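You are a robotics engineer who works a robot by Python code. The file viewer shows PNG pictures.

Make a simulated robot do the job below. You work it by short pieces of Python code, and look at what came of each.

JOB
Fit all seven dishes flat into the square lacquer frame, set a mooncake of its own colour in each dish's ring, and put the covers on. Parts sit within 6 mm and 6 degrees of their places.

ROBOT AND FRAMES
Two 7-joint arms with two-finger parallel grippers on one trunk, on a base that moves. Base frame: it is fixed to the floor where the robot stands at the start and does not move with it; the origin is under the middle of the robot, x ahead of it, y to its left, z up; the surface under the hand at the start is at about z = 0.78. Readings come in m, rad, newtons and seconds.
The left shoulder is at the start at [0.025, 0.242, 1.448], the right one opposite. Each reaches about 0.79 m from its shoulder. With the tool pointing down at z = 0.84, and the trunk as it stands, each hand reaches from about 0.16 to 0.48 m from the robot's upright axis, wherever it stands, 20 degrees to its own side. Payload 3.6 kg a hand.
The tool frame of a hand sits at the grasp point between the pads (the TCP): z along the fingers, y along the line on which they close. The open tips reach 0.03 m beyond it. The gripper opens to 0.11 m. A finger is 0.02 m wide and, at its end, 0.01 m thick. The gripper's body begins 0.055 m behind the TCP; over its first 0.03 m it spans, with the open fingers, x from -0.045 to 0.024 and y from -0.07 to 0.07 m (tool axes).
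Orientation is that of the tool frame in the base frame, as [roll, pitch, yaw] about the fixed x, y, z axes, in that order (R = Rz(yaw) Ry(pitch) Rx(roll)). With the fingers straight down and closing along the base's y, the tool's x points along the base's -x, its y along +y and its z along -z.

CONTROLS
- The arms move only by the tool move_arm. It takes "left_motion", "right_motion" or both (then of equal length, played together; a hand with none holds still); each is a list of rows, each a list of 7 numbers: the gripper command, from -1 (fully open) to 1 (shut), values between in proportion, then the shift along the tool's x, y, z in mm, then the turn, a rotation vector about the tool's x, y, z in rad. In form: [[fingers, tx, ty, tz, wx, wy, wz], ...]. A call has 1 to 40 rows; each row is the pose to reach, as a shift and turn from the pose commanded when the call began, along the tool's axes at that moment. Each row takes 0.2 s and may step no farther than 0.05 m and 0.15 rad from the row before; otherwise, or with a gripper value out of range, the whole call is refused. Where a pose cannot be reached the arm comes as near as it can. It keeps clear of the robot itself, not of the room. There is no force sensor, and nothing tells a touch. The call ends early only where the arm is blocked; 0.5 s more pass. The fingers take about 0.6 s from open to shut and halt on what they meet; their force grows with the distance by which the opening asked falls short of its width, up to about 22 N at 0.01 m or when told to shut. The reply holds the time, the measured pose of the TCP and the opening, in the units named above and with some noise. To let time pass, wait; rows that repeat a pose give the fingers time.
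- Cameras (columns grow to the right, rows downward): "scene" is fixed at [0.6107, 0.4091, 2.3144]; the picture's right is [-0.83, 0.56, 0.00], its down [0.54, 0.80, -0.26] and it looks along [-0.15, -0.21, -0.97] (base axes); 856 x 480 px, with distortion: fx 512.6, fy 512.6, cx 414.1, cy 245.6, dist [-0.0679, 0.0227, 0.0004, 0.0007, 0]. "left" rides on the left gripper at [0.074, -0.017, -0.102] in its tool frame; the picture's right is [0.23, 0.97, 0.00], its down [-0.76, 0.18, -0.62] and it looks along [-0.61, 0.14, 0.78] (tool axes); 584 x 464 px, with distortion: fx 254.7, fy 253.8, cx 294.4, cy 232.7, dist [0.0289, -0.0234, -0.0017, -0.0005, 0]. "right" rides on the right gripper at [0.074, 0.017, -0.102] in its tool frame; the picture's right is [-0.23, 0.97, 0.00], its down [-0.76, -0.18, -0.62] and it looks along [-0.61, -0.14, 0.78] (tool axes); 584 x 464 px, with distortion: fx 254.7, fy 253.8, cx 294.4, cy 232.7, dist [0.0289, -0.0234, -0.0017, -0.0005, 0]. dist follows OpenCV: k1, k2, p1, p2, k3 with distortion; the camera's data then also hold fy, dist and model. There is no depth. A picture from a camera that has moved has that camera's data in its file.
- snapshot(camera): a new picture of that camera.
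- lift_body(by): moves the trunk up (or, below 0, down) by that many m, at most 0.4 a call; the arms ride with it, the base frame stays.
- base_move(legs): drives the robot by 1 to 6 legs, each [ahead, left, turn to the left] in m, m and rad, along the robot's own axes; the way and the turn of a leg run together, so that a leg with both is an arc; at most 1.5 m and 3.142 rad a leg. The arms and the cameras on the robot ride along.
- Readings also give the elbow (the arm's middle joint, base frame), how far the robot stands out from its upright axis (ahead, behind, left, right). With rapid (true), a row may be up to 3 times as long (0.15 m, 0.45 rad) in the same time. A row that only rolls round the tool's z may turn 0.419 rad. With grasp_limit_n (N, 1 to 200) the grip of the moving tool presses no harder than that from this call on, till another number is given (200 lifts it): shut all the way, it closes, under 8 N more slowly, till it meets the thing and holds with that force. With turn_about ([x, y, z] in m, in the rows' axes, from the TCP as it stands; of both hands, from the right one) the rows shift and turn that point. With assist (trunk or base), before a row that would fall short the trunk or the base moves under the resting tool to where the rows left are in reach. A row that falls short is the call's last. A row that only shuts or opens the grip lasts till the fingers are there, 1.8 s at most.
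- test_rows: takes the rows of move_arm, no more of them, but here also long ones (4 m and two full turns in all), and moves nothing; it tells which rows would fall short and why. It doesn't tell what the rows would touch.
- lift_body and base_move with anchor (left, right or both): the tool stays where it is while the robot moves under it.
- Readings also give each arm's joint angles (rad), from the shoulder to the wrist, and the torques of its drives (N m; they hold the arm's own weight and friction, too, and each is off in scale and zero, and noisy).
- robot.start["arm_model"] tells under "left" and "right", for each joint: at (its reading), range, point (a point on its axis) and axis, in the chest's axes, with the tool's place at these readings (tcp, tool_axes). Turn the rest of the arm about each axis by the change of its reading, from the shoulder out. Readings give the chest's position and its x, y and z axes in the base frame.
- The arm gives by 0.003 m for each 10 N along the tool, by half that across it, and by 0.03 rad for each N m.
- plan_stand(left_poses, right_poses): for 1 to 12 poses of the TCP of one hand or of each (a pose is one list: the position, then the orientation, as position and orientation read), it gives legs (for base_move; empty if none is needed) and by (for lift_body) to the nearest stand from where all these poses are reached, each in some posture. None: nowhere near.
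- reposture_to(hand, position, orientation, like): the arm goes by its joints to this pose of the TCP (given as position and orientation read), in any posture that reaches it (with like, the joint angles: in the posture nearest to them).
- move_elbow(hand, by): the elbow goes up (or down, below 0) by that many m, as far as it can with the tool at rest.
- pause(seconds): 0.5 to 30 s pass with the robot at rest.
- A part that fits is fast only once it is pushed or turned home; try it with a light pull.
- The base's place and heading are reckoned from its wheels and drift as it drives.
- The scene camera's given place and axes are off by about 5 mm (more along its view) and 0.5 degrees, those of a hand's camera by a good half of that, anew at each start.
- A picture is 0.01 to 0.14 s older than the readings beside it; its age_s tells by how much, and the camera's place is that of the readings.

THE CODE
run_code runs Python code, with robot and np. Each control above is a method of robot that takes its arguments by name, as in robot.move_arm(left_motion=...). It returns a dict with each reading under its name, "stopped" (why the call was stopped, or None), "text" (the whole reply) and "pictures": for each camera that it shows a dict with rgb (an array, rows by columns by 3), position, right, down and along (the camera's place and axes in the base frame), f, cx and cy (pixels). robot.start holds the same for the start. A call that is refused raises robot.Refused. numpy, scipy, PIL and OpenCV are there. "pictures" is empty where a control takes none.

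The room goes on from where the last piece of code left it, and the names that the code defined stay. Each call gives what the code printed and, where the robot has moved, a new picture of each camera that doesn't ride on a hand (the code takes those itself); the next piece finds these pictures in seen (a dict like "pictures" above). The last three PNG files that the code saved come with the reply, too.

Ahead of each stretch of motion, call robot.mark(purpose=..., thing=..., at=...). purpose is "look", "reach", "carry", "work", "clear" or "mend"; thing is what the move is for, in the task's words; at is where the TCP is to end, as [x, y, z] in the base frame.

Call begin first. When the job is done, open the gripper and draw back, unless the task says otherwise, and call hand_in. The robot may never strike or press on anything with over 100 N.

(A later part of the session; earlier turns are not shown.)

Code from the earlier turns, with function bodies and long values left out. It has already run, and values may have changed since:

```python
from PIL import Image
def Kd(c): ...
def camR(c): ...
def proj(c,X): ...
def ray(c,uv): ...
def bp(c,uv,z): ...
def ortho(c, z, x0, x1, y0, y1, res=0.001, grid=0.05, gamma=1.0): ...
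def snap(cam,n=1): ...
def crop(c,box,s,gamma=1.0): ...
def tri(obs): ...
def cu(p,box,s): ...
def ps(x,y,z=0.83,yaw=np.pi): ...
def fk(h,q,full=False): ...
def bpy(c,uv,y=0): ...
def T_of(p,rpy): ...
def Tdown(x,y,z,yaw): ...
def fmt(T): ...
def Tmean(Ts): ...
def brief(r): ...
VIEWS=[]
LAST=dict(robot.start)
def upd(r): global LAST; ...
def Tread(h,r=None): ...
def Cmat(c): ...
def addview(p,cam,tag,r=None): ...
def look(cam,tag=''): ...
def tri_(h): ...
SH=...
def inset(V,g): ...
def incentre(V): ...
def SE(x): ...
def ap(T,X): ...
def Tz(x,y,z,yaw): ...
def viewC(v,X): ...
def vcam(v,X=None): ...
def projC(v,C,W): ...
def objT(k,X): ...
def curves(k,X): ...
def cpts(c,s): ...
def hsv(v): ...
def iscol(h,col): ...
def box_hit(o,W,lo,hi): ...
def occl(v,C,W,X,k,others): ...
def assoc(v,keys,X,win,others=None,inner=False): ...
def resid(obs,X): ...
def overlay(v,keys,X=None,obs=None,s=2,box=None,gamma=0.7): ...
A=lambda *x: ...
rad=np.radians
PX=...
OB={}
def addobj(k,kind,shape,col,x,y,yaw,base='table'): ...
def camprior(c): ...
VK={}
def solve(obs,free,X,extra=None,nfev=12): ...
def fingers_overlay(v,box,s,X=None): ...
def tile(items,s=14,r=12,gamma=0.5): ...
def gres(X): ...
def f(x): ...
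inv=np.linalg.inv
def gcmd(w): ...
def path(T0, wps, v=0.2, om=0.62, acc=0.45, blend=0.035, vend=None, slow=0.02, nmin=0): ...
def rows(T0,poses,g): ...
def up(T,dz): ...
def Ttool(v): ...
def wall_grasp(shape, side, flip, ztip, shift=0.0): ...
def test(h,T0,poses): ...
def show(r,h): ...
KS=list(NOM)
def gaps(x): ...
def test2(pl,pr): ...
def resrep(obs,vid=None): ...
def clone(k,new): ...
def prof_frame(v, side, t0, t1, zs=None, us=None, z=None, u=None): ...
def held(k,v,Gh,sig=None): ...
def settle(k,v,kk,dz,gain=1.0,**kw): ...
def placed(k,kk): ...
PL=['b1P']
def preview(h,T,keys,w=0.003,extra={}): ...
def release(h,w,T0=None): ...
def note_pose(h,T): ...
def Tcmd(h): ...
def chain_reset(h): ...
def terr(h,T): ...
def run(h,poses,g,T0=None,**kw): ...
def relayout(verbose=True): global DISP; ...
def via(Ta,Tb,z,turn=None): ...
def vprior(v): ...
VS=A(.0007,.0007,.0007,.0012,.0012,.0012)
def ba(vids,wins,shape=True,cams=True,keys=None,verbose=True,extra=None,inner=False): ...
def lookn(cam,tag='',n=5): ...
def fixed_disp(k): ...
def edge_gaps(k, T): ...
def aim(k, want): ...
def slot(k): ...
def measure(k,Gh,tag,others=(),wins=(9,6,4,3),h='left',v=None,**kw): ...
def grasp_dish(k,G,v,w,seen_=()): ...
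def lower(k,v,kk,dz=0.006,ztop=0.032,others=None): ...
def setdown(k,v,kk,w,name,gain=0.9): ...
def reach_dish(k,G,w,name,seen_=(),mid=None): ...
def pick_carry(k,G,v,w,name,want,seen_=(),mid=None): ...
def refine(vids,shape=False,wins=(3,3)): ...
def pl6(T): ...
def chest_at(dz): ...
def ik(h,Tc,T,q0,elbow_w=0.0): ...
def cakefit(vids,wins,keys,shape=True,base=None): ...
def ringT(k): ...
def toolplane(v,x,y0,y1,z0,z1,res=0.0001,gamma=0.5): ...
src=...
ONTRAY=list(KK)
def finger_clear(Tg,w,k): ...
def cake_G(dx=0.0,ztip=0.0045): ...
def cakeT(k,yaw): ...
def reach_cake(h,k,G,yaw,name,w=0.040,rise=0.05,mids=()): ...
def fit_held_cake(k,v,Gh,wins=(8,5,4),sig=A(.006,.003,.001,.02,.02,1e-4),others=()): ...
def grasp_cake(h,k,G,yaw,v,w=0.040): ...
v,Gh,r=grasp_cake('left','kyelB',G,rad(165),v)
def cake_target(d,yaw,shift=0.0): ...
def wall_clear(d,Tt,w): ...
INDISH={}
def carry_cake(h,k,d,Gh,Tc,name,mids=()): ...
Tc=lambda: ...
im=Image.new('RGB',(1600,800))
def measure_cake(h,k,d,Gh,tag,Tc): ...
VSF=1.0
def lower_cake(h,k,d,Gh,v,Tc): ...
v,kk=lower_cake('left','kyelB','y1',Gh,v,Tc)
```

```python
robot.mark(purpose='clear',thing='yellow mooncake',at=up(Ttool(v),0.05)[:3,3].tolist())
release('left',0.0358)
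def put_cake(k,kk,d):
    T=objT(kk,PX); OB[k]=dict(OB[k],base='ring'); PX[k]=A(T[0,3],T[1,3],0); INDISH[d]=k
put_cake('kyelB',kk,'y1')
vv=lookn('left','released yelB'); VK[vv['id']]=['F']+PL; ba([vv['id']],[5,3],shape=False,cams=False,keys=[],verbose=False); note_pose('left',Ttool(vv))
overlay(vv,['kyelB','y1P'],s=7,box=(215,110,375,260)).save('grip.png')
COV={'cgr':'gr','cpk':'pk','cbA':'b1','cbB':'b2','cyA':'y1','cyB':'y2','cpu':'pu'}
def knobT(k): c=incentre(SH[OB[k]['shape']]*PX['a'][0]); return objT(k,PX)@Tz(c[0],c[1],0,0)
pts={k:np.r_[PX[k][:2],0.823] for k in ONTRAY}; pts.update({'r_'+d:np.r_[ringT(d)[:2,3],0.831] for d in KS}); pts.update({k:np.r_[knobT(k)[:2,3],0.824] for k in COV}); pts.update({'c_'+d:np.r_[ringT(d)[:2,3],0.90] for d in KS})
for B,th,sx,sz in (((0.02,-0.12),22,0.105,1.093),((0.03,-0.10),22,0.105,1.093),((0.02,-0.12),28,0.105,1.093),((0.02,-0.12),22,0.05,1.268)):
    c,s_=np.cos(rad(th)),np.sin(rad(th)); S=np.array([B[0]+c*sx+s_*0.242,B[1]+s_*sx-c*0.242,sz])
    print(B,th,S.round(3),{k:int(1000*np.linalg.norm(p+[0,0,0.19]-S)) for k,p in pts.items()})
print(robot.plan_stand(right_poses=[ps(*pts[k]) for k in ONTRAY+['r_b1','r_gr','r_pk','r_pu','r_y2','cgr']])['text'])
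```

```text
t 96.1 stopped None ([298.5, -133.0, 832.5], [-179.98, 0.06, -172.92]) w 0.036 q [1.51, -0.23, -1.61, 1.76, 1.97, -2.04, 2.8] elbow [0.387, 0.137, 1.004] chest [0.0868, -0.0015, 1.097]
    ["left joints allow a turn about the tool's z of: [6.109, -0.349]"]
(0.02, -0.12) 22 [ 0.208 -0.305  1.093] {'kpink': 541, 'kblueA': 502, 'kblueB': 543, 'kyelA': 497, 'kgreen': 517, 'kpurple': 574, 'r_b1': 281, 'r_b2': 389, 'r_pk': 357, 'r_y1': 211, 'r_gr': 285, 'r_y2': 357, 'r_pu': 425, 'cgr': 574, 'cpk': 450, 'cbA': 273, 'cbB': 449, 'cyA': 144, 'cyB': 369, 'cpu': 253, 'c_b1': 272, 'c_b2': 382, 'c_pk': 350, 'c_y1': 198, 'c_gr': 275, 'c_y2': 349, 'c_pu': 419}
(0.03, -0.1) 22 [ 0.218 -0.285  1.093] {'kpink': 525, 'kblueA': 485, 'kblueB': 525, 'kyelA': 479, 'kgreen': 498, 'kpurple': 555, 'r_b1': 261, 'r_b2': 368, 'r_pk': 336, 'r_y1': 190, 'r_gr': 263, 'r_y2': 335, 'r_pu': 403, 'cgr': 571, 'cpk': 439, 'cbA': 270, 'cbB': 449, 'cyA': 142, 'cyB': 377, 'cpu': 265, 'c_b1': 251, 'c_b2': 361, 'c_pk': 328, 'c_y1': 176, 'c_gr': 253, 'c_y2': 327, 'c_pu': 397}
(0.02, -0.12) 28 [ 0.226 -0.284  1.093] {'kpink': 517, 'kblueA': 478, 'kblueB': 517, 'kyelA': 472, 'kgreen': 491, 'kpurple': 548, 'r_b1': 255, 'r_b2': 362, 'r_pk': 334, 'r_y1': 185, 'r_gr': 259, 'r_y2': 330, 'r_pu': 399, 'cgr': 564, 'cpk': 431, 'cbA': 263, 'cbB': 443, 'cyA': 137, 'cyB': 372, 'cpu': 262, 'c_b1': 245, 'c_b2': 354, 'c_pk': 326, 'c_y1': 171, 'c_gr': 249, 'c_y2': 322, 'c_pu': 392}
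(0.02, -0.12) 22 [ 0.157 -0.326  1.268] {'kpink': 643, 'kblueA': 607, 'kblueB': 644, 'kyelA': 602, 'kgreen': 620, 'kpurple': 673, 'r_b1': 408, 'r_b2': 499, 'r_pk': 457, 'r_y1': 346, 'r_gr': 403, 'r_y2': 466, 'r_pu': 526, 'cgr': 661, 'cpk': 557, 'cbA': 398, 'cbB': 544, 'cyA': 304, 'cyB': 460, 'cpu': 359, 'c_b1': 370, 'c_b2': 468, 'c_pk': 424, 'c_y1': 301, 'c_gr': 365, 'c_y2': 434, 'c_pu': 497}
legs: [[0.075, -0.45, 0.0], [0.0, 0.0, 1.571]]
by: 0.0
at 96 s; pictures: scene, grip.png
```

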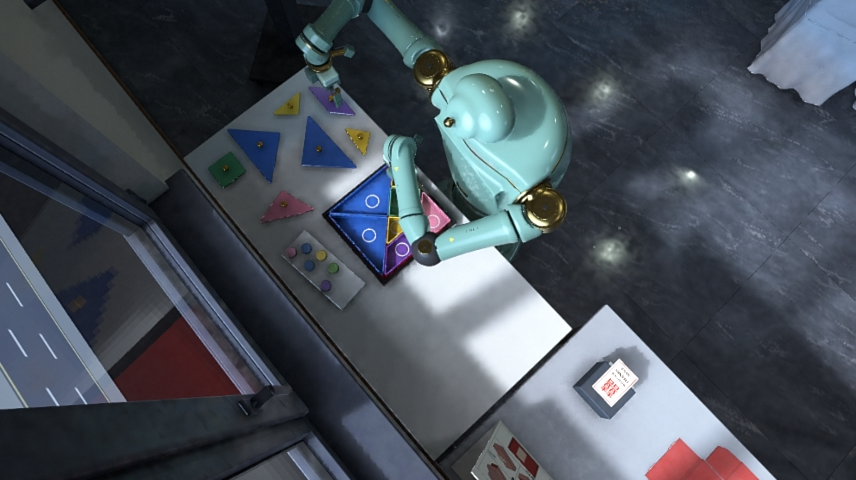

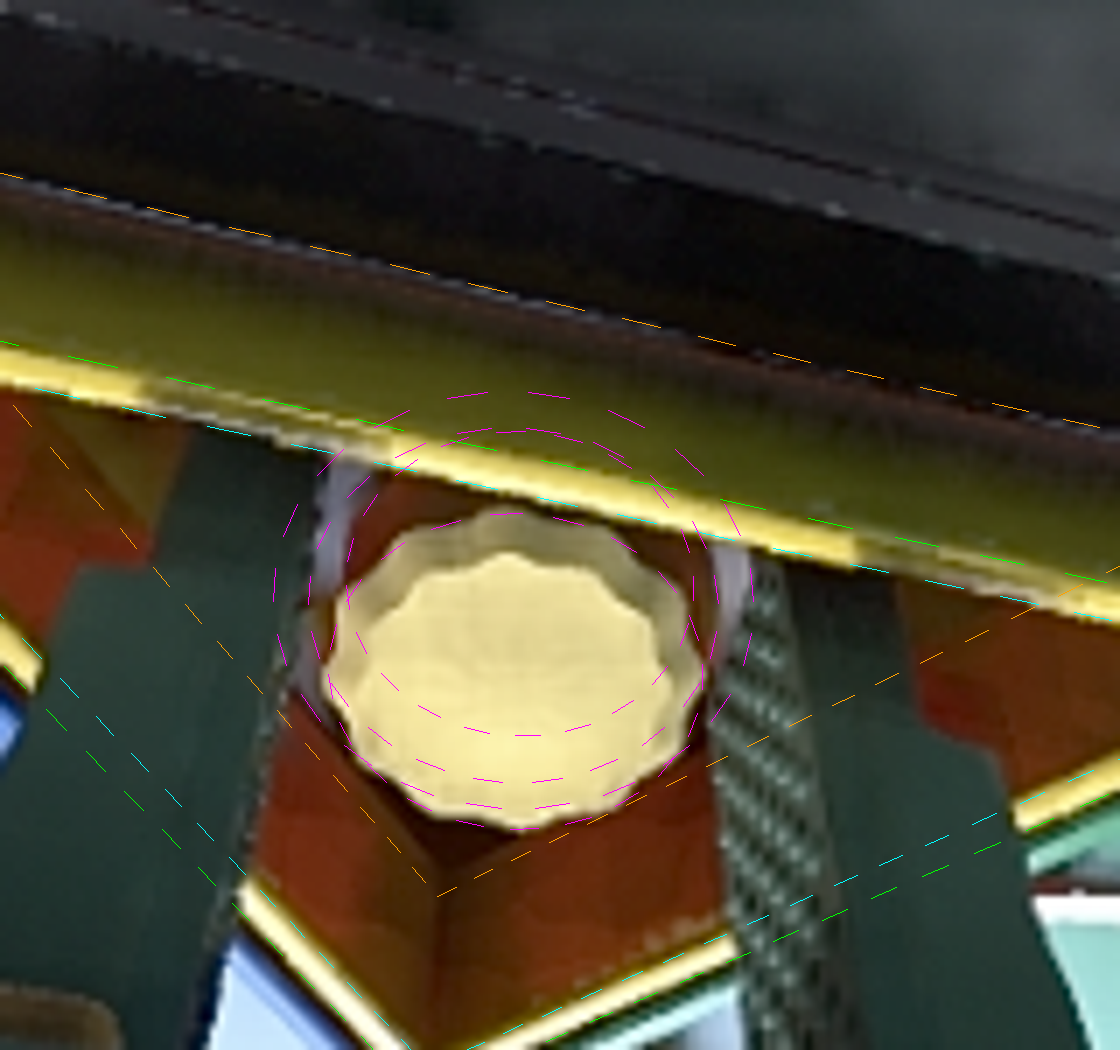

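```python
import inspect
print(src[:9000])
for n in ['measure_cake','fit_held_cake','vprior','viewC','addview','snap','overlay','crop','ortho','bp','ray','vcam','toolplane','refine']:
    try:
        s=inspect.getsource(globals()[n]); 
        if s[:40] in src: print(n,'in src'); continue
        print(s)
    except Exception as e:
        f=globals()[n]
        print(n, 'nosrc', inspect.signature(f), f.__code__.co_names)
from PIL import Image
s=robot.snapshot(camera='scene')
Image.fromarray(s['pictures']['scene']['rgb']).resize((1712,960),Image.LANCZOS).save('scene.png')
```

```text
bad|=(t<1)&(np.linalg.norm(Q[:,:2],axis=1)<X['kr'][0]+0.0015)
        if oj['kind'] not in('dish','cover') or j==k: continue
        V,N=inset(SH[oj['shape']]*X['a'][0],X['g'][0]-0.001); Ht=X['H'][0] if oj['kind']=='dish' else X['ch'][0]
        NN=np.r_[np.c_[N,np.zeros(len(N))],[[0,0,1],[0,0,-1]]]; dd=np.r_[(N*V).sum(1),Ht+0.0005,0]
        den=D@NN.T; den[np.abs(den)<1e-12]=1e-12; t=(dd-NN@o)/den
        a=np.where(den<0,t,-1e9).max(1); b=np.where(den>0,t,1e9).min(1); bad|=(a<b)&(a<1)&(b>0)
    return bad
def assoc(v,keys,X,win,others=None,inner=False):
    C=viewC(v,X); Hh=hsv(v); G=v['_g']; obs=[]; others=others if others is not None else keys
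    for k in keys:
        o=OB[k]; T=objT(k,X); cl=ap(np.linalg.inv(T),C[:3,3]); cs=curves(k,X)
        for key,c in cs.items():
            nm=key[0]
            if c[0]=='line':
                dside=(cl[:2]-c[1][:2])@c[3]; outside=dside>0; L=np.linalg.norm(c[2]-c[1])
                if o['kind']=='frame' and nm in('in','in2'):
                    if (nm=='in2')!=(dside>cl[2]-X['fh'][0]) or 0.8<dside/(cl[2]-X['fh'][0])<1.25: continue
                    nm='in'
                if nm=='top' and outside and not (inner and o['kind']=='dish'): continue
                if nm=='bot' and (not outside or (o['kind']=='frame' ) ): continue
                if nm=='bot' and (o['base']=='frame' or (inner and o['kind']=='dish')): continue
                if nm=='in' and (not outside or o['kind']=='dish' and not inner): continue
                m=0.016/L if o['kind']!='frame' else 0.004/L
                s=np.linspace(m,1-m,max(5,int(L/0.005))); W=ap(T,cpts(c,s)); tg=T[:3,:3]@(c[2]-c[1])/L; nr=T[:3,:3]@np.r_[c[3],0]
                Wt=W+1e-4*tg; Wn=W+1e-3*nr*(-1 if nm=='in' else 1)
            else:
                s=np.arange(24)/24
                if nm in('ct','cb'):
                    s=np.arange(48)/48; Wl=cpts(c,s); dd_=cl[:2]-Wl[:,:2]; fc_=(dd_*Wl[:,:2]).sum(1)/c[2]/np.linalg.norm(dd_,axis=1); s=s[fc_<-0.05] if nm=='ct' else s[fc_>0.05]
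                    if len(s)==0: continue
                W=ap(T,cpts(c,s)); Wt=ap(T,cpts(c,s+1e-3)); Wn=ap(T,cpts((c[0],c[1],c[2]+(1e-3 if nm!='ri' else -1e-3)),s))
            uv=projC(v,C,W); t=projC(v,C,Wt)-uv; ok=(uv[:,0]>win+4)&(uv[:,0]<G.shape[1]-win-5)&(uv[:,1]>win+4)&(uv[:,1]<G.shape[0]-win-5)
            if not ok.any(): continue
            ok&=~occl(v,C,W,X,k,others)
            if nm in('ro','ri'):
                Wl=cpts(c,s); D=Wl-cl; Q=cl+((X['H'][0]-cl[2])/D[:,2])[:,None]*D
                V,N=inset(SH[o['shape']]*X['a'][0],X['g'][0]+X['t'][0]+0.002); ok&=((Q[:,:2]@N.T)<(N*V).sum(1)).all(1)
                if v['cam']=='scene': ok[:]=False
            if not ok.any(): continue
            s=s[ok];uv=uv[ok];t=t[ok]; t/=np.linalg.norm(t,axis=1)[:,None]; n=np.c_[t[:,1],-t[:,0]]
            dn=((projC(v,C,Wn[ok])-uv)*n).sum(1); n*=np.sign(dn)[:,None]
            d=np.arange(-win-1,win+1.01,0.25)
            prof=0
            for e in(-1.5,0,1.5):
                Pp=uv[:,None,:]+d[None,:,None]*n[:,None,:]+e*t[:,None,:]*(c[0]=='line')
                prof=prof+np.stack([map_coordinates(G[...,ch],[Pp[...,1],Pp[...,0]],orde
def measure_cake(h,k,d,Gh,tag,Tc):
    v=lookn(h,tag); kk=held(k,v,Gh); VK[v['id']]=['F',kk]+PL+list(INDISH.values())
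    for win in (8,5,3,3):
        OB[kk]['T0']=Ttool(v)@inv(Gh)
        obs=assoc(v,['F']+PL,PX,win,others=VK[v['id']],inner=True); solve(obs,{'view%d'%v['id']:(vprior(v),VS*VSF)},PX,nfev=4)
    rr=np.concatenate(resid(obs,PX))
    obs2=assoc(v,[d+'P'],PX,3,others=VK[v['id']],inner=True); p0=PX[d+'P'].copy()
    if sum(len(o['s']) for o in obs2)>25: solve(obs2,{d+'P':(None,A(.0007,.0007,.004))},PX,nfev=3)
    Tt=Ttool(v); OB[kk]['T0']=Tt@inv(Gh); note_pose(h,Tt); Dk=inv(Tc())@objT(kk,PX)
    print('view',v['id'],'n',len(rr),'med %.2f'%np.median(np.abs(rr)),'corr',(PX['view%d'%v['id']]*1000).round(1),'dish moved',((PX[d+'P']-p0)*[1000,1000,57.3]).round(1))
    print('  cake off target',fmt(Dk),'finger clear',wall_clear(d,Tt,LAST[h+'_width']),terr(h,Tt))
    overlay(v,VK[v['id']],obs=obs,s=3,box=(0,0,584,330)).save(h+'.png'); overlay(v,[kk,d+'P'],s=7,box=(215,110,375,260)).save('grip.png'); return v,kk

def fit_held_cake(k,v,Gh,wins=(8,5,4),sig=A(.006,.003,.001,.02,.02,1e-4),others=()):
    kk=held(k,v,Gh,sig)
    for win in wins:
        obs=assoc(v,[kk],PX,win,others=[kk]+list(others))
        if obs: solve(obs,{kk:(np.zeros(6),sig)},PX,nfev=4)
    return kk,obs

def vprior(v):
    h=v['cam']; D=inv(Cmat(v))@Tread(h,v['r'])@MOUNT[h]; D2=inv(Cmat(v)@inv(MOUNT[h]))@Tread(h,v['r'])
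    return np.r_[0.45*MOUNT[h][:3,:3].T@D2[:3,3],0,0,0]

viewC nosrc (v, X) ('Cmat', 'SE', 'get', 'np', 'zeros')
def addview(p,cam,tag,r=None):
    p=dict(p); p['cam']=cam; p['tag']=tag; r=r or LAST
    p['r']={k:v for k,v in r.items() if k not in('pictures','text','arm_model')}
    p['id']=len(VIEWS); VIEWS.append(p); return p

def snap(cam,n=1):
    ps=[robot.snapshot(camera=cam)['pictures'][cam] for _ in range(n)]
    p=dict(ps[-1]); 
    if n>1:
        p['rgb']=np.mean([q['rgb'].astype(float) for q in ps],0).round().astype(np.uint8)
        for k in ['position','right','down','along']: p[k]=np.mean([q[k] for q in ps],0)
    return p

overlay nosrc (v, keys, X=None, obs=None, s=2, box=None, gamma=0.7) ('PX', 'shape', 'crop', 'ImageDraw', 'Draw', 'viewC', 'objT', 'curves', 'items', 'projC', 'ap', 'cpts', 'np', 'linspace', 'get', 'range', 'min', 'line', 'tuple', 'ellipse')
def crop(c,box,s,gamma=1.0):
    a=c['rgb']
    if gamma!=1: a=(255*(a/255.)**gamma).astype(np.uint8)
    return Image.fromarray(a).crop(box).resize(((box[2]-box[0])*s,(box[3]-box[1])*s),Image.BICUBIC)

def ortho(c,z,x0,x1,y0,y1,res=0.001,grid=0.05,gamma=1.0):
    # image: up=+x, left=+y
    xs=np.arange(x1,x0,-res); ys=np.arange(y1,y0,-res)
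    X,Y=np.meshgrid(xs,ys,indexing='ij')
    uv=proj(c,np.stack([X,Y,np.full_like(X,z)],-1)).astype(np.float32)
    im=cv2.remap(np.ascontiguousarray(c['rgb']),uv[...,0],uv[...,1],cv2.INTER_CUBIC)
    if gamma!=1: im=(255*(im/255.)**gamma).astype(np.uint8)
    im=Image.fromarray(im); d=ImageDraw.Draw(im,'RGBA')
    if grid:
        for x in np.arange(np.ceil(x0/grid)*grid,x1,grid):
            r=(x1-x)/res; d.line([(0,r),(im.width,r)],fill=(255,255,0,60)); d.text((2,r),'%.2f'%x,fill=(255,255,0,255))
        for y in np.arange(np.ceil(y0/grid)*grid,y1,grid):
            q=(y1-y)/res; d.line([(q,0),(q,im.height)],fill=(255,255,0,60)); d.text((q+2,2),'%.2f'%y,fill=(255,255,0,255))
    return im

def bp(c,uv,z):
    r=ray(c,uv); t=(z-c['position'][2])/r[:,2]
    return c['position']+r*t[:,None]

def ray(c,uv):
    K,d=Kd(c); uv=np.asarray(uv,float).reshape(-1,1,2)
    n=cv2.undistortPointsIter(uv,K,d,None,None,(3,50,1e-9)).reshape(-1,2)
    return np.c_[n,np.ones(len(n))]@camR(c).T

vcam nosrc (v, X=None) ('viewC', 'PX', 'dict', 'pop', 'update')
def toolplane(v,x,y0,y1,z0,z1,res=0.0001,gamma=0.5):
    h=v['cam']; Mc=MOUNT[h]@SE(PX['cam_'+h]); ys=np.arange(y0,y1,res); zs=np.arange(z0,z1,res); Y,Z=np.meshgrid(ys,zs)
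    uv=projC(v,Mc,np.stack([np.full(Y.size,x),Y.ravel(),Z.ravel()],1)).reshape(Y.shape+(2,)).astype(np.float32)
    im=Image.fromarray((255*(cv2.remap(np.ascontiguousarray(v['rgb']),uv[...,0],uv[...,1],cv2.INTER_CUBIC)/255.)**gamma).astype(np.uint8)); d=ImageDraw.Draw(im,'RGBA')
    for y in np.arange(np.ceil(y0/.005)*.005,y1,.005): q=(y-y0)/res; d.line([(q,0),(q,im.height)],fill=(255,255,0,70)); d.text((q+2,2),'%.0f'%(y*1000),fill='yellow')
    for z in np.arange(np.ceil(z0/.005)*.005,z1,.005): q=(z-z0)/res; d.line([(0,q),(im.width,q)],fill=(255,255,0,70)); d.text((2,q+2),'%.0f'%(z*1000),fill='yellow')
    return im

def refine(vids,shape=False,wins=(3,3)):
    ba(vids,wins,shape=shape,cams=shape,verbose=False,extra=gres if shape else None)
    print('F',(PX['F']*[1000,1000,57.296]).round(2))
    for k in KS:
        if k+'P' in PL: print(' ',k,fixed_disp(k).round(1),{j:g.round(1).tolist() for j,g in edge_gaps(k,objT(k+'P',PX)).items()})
at 96 s; pictures: scene.png
```

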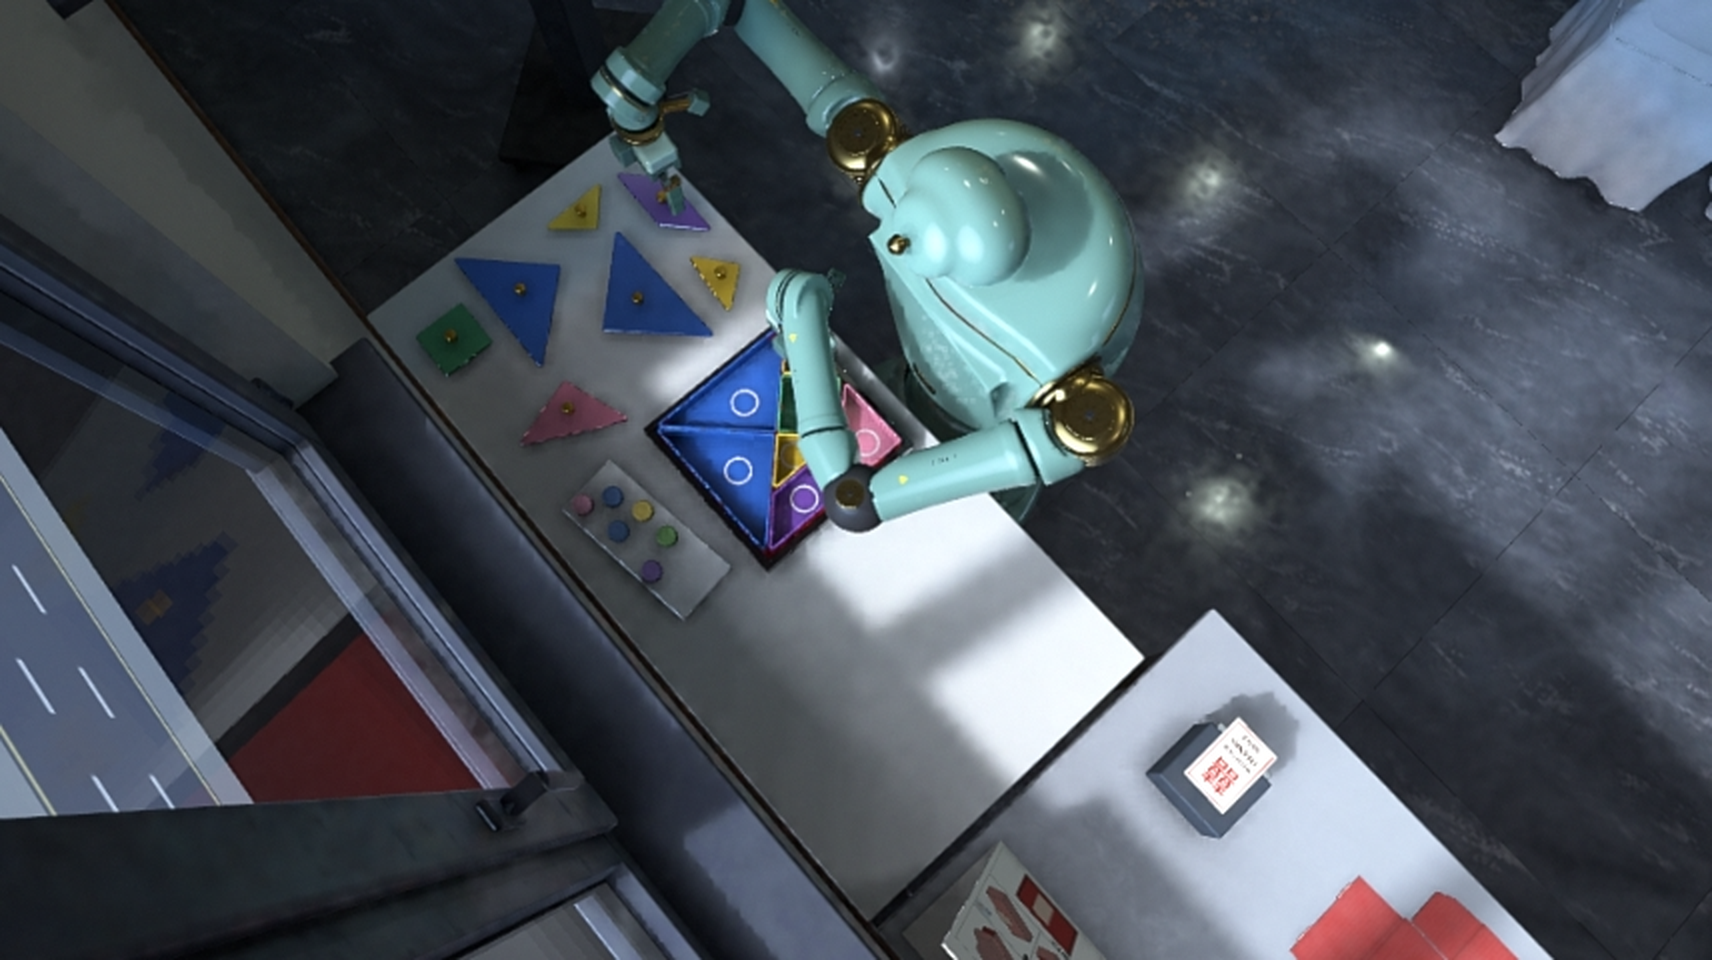

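```python
h='left'
T0=Tcmd(h); print(fmt(T0))
print({k:np.round(LAST[k],3).tolist() for k in LAST if ('joint' in k or 'elbow' in k or 'chest' in k or 'stands' in k or 'base' in k) and 'torq' not in k and not isinstance(LAST[k],(str,dict))})
print([k for k in LAST])
for k in ['kgreen','kyelA','kpurple']:
  for yaw in (120,150,180,-150):
    Tg=cakeT(k,rad(yaw))@cake_G()
    tt=test(h,T0,[up(T0,0.06),up(Tg,0.06),Tg])
    print(k,yaw,round(finger_clear(Tg,0.040,k)*1000,1),tt[:260])
```

```text
([297.9, -132.7, 831.8], [-179.94, -0.05, -172.71])
{'left_joint angles': [1.513, -0.232, -1.607, 1.765, 1.974, -2.037, 2.796], 'left_elbow': [0.387, 0.137, 1.004], 'right_joint angles': [1.351, 1.585, -0.658, 2.164, 2.841, -2.52, 1.634], 'right_elbow': [0.128, -0.554, 1.108], "left joints allow a turn about the tool's z of": [6.109, -0.349], 'stands out': [0.461, 0.27, 0.306, 0.619], 'chest position': [0.087, -0.002, 1.097], 'chest axes': [[0.971, 0.0, -0.239], [0.0, 1.0, 0.0], [0.239, -0.0, 0.971]]}
['stopped', 'text', 'time', 'left_position', 'left_orientation', 'left_width', 'left_joint angles', 'left_joint torques', 'left_elbow', 'right_position', 'right_orientation', 'right_width', 'right_joint angles', 'right_joint torques', 'right_elbow', "left joints allow a turn about the tool's z of", 'trunk travel left (down, up)', 'robot x, y, heading', 'stands out', 'chest position', 'chest axes', 'pictures']
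kgreen 120 11.7 every row is in reach
kgreen 150 10.7 every row is in reach
kgreen 180 7.6 every row is in reach
kgreen -150 6.9 every row is in reach
kyelA 120 1.6 left hand would fall short: row 2, 3 (row 2: joint 2 at its end (1 is at the shoulder); short by 0.017 m and 0.052 rad; the last pose is in reach with the trunk moved by -0.05 m; with assist the robot looks for a place from which the rows are in reach)
kyelA 150 11.9 left hand would fall short: row 2, 3 (row 2: joint 2 at its end (1 is at the shoulder); short by 0.014 m and 0.017 rad; the last pose is in reach with the trunk moved by -0.05 m; with assist the robot looks for a place from which the rows are in reach)
kyelA 180 7.6 left hand would fall short: row 2, 3 (row 2: joint 2 at its end (1 is at the shoulder); short by 0.014 m and 0.0 rad; the last pose is in reach with the trunk moved by -0.05 m; with assist the robot looks for a place from which the rows are in reach)
kyelA -150 6.9 left hand would fall short: row 2, 3 (row 2: joint 2 at its end (1 is at the shoulder); short by 0.014 m and 0.017 rad; the last pose is in reach with the trunk moved by -0.05 m; with assist the robot looks for a place from which the rows are in reach)
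kpurple 120 11.7 left hand would fall short: row 2, 3 (row 2: the arm is stretched; short by 0.012 m and 0.035 rad; the last pose is in reach with the trunk moved by -0.15 m; with assist the robot looks for a place from which the rows are in reach)
kpurple 150 10.7 left hand would fall short: row 2, 3 (row 2: the arm is stretched; short by 0.011 m and 0.017 rad; the last pose is in reach with the trunk moved by -0.15 m; with assist the robot looks for a place from which the rows are in reach)
kpurple 180 21.7 left hand would fall short: row 2, 3 (row 2: the arm is stretched; short by 0.012 m and 0.0 rad; the last pose is in reach with the trunk moved by -0.15 m; with assist the robot looks for a place from which the rows are in reach)
kpurple -150 33.7 left hand would fall short: row 2, 3 (row 2: the arm is stretched; short by 0.012 m and 0.017 rad; the last pose is in reach with the trunk moved by -0.15 m; with assist the robot looks for a place from which the rows are in reach)
at 96 s; pictures: scene
```

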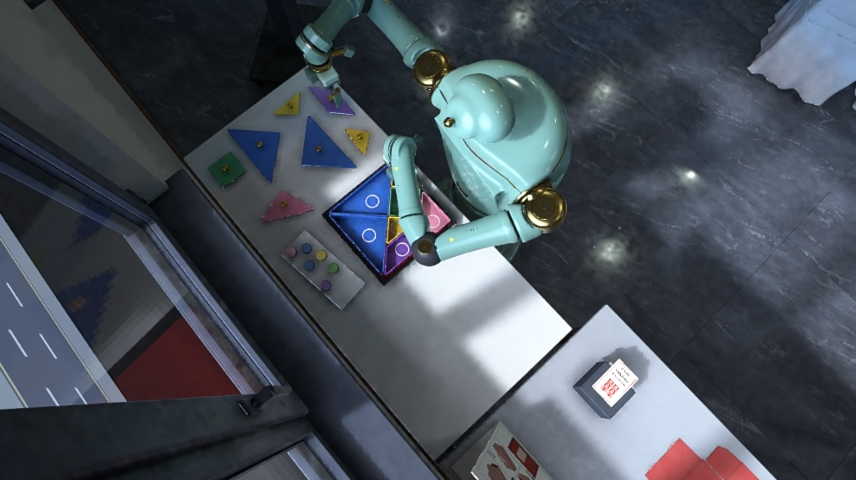

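```python
def reach_cake(h,k,G,yaw,name,w=0.040,rise=0.05,mids=(),w0=0.036):
    Tg=cakeT(k,yaw)@G; T0=Tcmd(h)
    robot.mark(purpose='reach',thing=name,at=Tg[:3,3].tolist())
    wp=([up(T0,rise)] if rise else [])+list(mids)+[up(Tg,0.052),up(Tg,0.026)]
    pl=path(T0,wp,v=0.22,blend=0.024); tt=test(h,T0,pl); print(len(pl),tt); assert 'every' in tt
    g=np.full(len(pl),gcmd(w)); 
    if rise: g[:3]=gcmd(w0)
    r=run(h,pl,g,T0)
    return see_cakes(h,k,Tg)
def see_cakes(h,k,Tg):
    v=lookn(h,'hover '+k); VK[v['id']]=list(ONTRAY); p0={j:PX[j].copy() for j in ONTRAY}
    obs=[]
    for win in (9,6,4):
        obs=assoc(v,ONTRAY,PX,win); solve(obs,{j:(None,A(.01,.01,1e-4)) for j in set(o['k'] for o in obs)},PX,nfev=4)
    note_pose(h,Ttool(v)); print(v['id'],fmt(Ttool(v)),fmt(Tg),{j:(((PX[j]-p0[j])[:2]*1000).round(1).tolist(),sum(len(o['s']) for o in obs if o['k']==j)) for j in ONTRAY})
    overlay(v,ONTRAY,obs=obs,s=3,box=(0,0,584,330)).save(h+'.png'); return v
h='left'; k='kgreen'; d='gr'; G=cake_G(0,0.0045); yaw=rad(160)
print(finger_clear(cakeT(k,yaw)@G,0.040,k), wall_clear(d,cake_target(d,rad(170))@G,0.04))
v=reach_cake(h,k,G,yaw,'green mooncake')
```

```text
0.008519309758184868 [12.3, 12.3]
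12 every row is in reach
t 99.6 stopped None ([626.2, -11.5, 852.1], [179.91, -0.29, 160.08]) w 0.04 q [1.52, -0.15, -1.06, 0.72, 1.68, -2.1, 1.13] elbow [0.401, 0.17, 1.022] chest [0.0866, -0.0014, 1.0979]
    ["left joints allow a turn about the tool's z of: [4.014, -1.92]"]
58 ([626.6, -11.3, 850.9], [179.85, -0.24, 160.12]) ([627.6, -12.6, 823.1], [180.0, 0.0, 160.0]) {'kpink': ([0.0, 0.0], 0), 'kblueA': ([-0.3, 0.0], 19), 'kblueB': ([-0.1, -1.3], 6), 'kyelA': ([-0.1, -0.9], 11), 'kgreen': ([0.3, -0.3], 43), 'kpurple': ([0.0, 0.0], 0)}
at 100 s; pictures: scene, left.png
```

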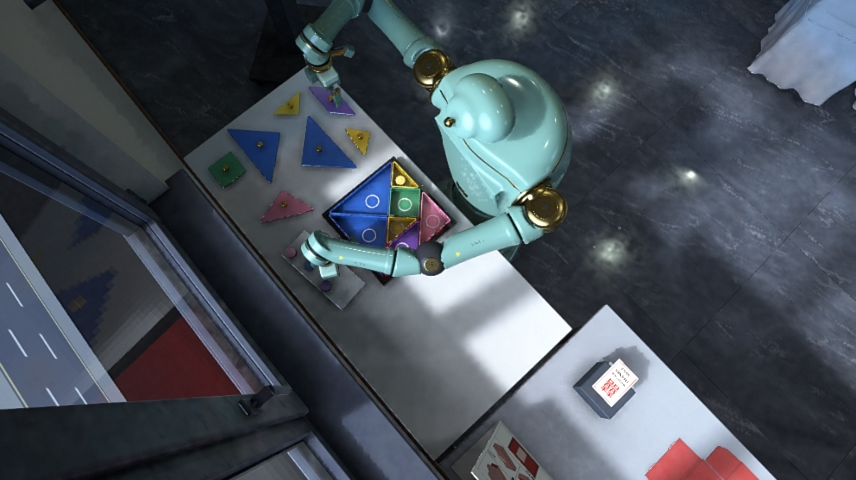

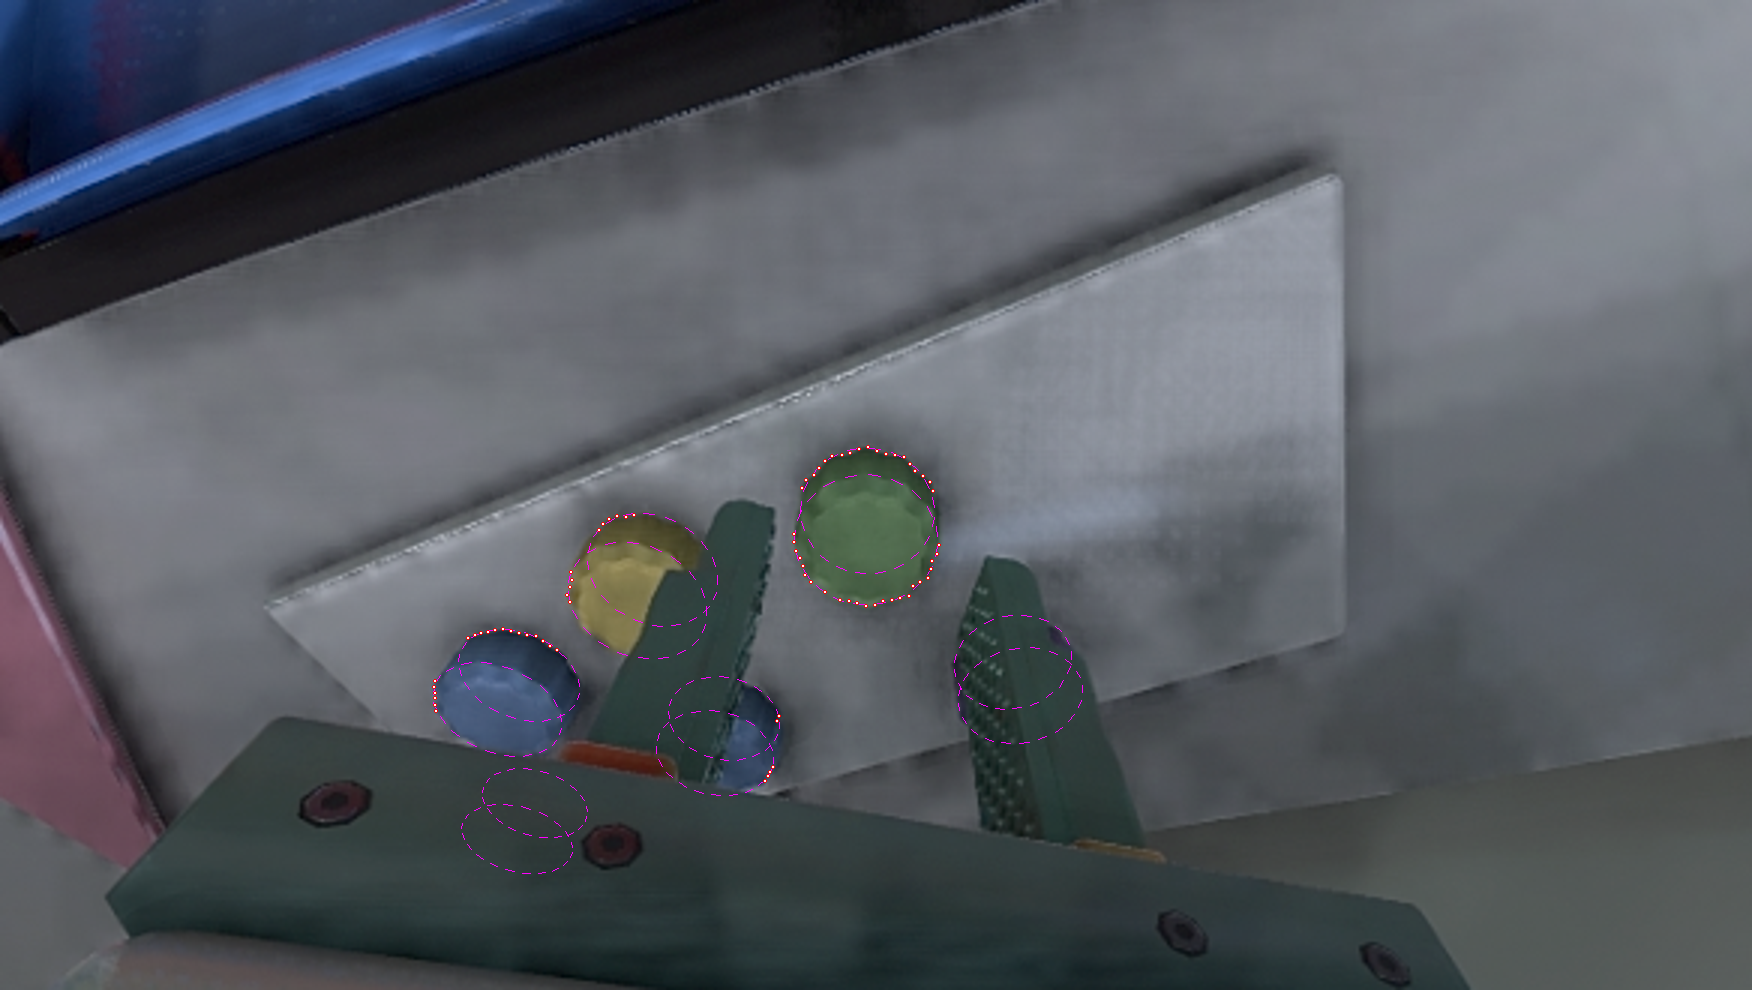

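```python
v,Gh,r=grasp_cake(h,k,G,yaw,v)
```

```text
t 102.2 stopped None ([629.2, -13.6, 822.0], [179.97, 0.06, 159.74]) w 0.0312 q [1.5, -0.18, -1.07, 0.64, 1.6, -1.99, 1.03] elbow [0.397, 0.161, 1.014] chest [0.0866, -0.0015, 1.0978]
    ["left joints allow a turn about the tool's z of: [4.014, -1.92]"]
59 ([629.0, -14.0, 822.6], [179.95, -0.03, 159.79]) ([627.9, -12.9, 823.1], [180.0, 0.0, 160.0]) Gh ([-1.0, -0.1, 34.4], [-179.99, 0.03, 0.0]) n 25
at 102 s; pictures: scene, grip.png
```

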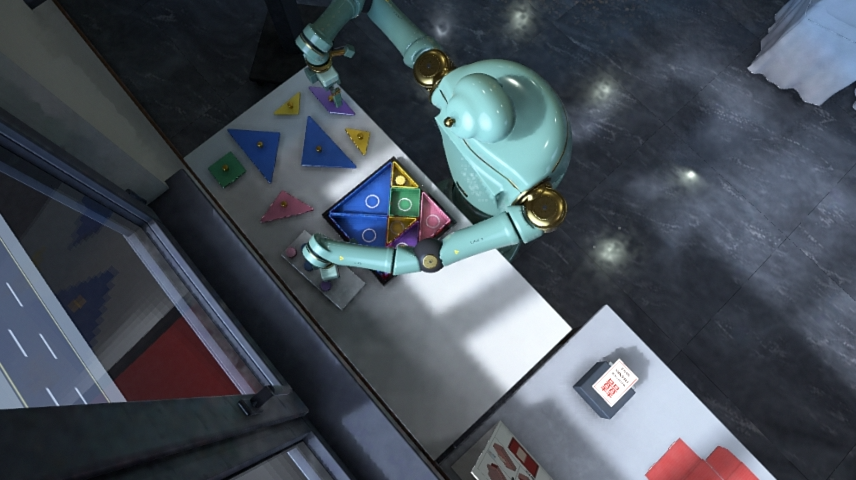

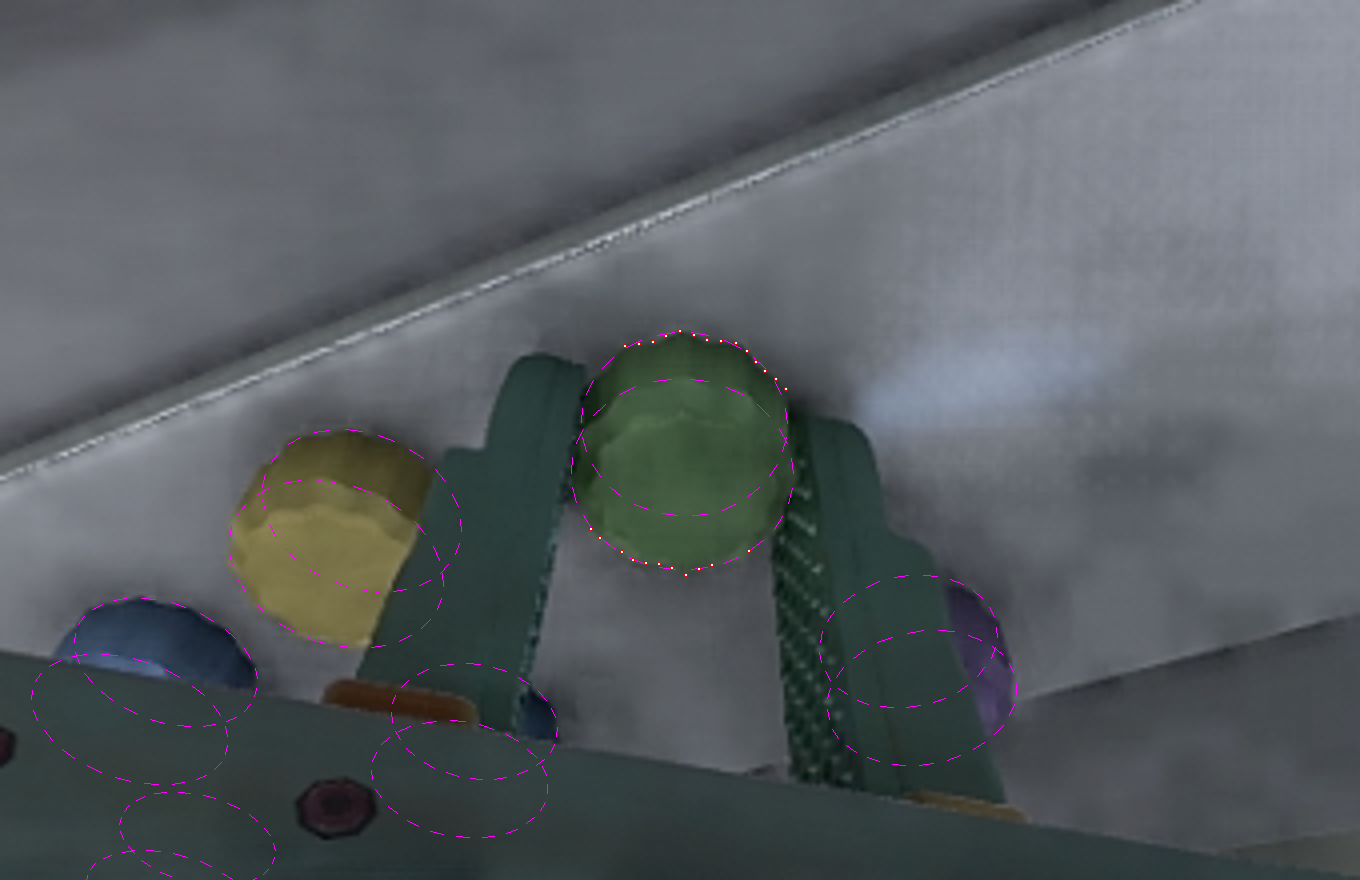

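```python
Tc=lambda: cake_target(d,rad(160),0)
v,kk=carry_cake(h,k,d,Gh,Tc,'green mooncake')
```

```text
planned finger clearance [15.6, 16.3] [13.5, 14.2]
every row is in reach
t 104.7 stopped None ([335.8, -62.1, 864.8], [179.97, 0.06, 159.74]) w 0.0312 q [1.5, 0.01, -1.46, 1.96, 2.12, -2.23, 2.35] elbow [0.406, 0.214, 1.001] chest [0.0866, -0.0014, 1.0978]
    ["left joints allow a turn about the tool's z of: [5.76, -0.873]"]
view 60 n 583 med 0.18 corr [ 0.  -0.3 -1.9 -1.6 -2.5 -0. ] dish moved [ 0.  -0.1 -0. ]
  cake off target ([0.1, 0.4, 34.8], [-0.08, 0.06, -0.27]) finger clear [16.1, 16.1] ('track err', [-0.2, -0.4, 0.7, 1.0, -1.5, -4.7])
at 105 s; pictures: scene, left.png, grip.png
```

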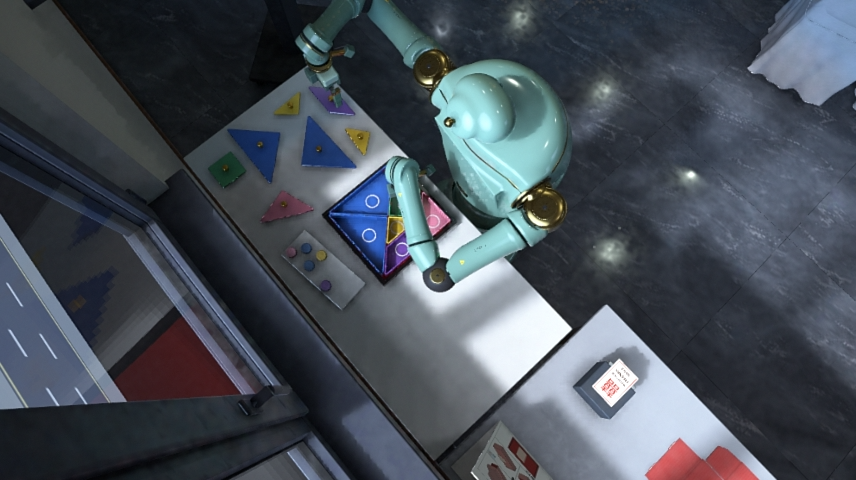

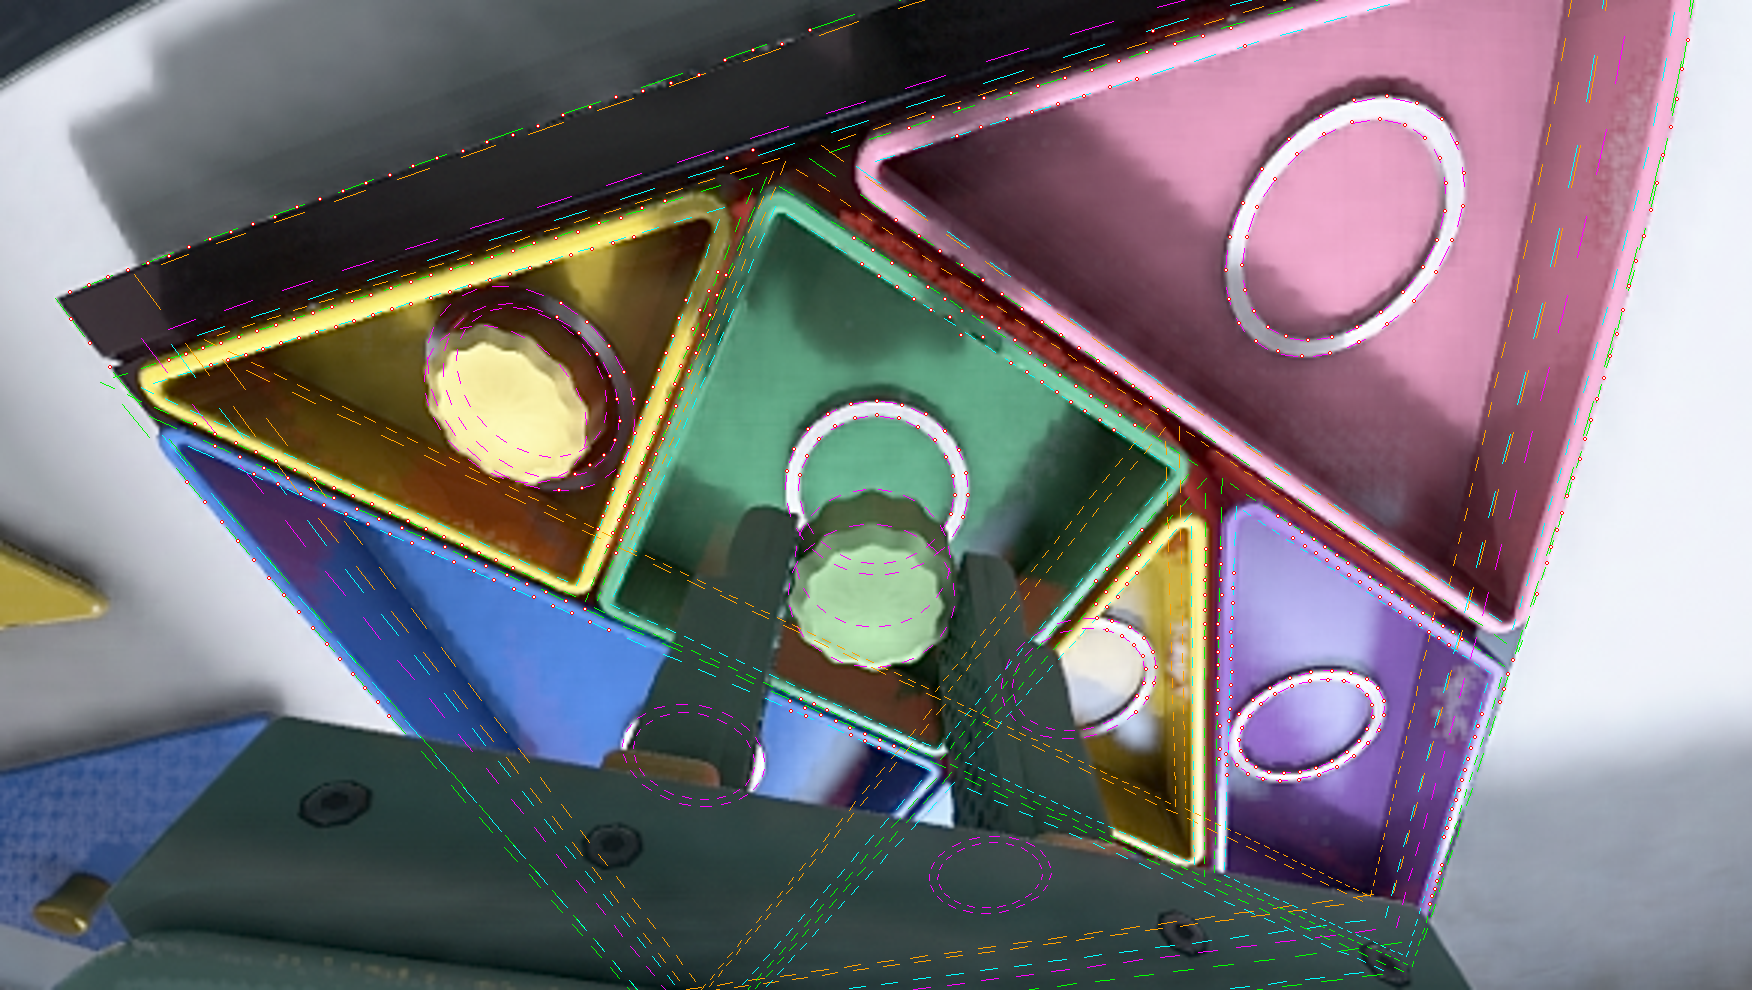

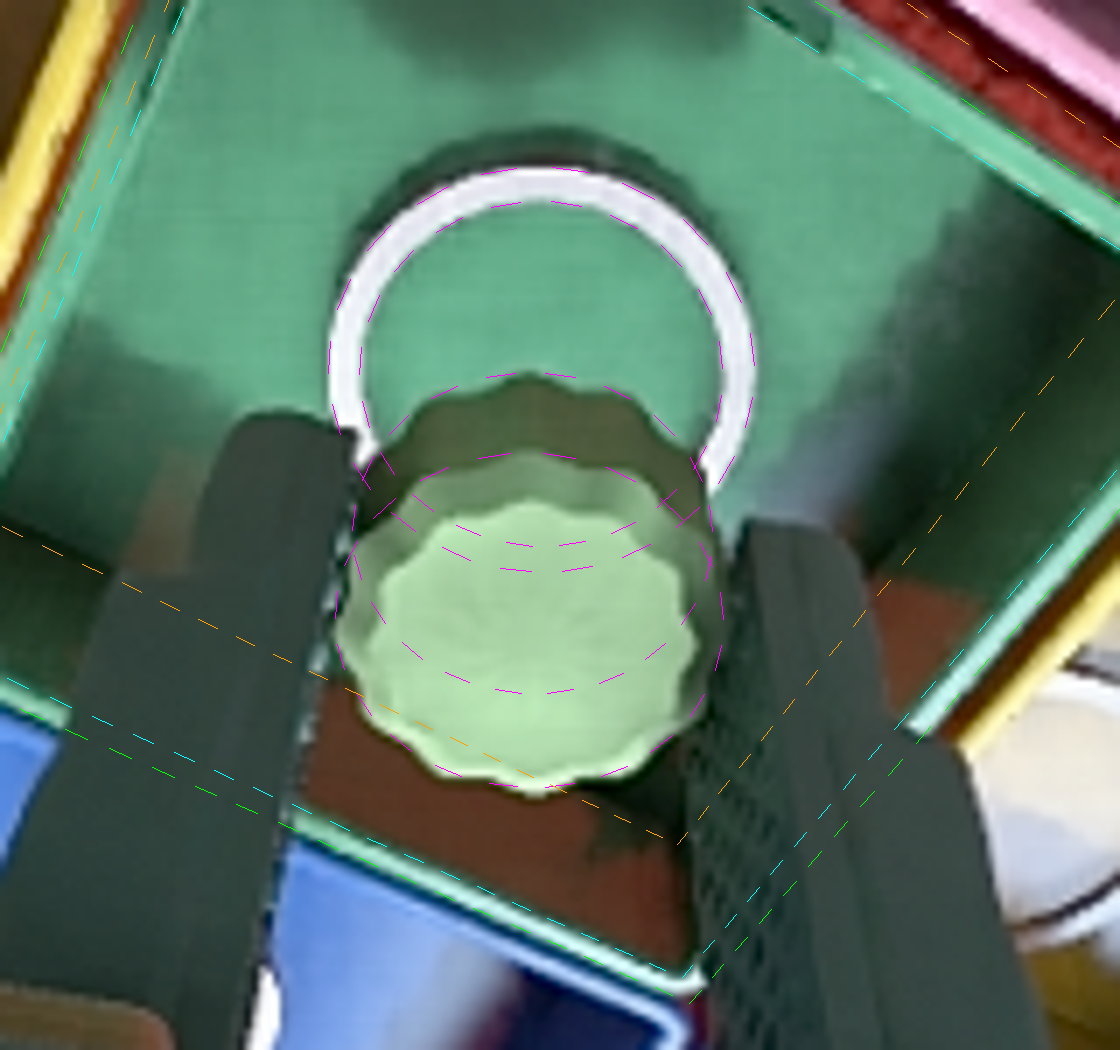

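```python
def lower_cake(h,k,d,Gh,v,Tc,dz=-0.0002):
    T0=Ttool(v); Tp=up(Tc(),dz)@Gh; h0=T0[2,3]-Tp[2,3]
    pl=path(T0,[up(Tp,h0-0.004),Tp],v=0.05,blend=0.002,vend=0.025,slow=0.005)
    r=run(h,pl,1,T0); return measure_cake(h,k,d,Gh,'down '+d,Tc)
v,kk=lower_cake(h,k,d,Gh,v,Tc)
```

```text
t 106.0 stopped None ([336.5, -61.1, 829.6], [179.79, -0.11, 160.26]) w 0.0312 q [1.4, 0.02, -1.49, 1.94, 2.0, -2.23, 2.32] elbow [0.392, 0.219, 0.969] chest [0.0866, -0.0007, 1.0982]
    ["left joints allow a turn about the tool's z of: [5.585, -0.873]"]
view 61 n 468 med 0.27 corr [ 1.  -0.8 -0.2 -2.2 -3.   1. ] dish moved [ 0. -0. -0.]
  cake off target ([0.4, -0.1, -0.4], [-0.06, -0.05, 0.15]) finger clear [15.8, 16.4] ('track err', [-0.5, -0.1, 0.5, 2.3, -1.1, -2.0])
at 106 s; pictures: scene, left.png, grip.png
```

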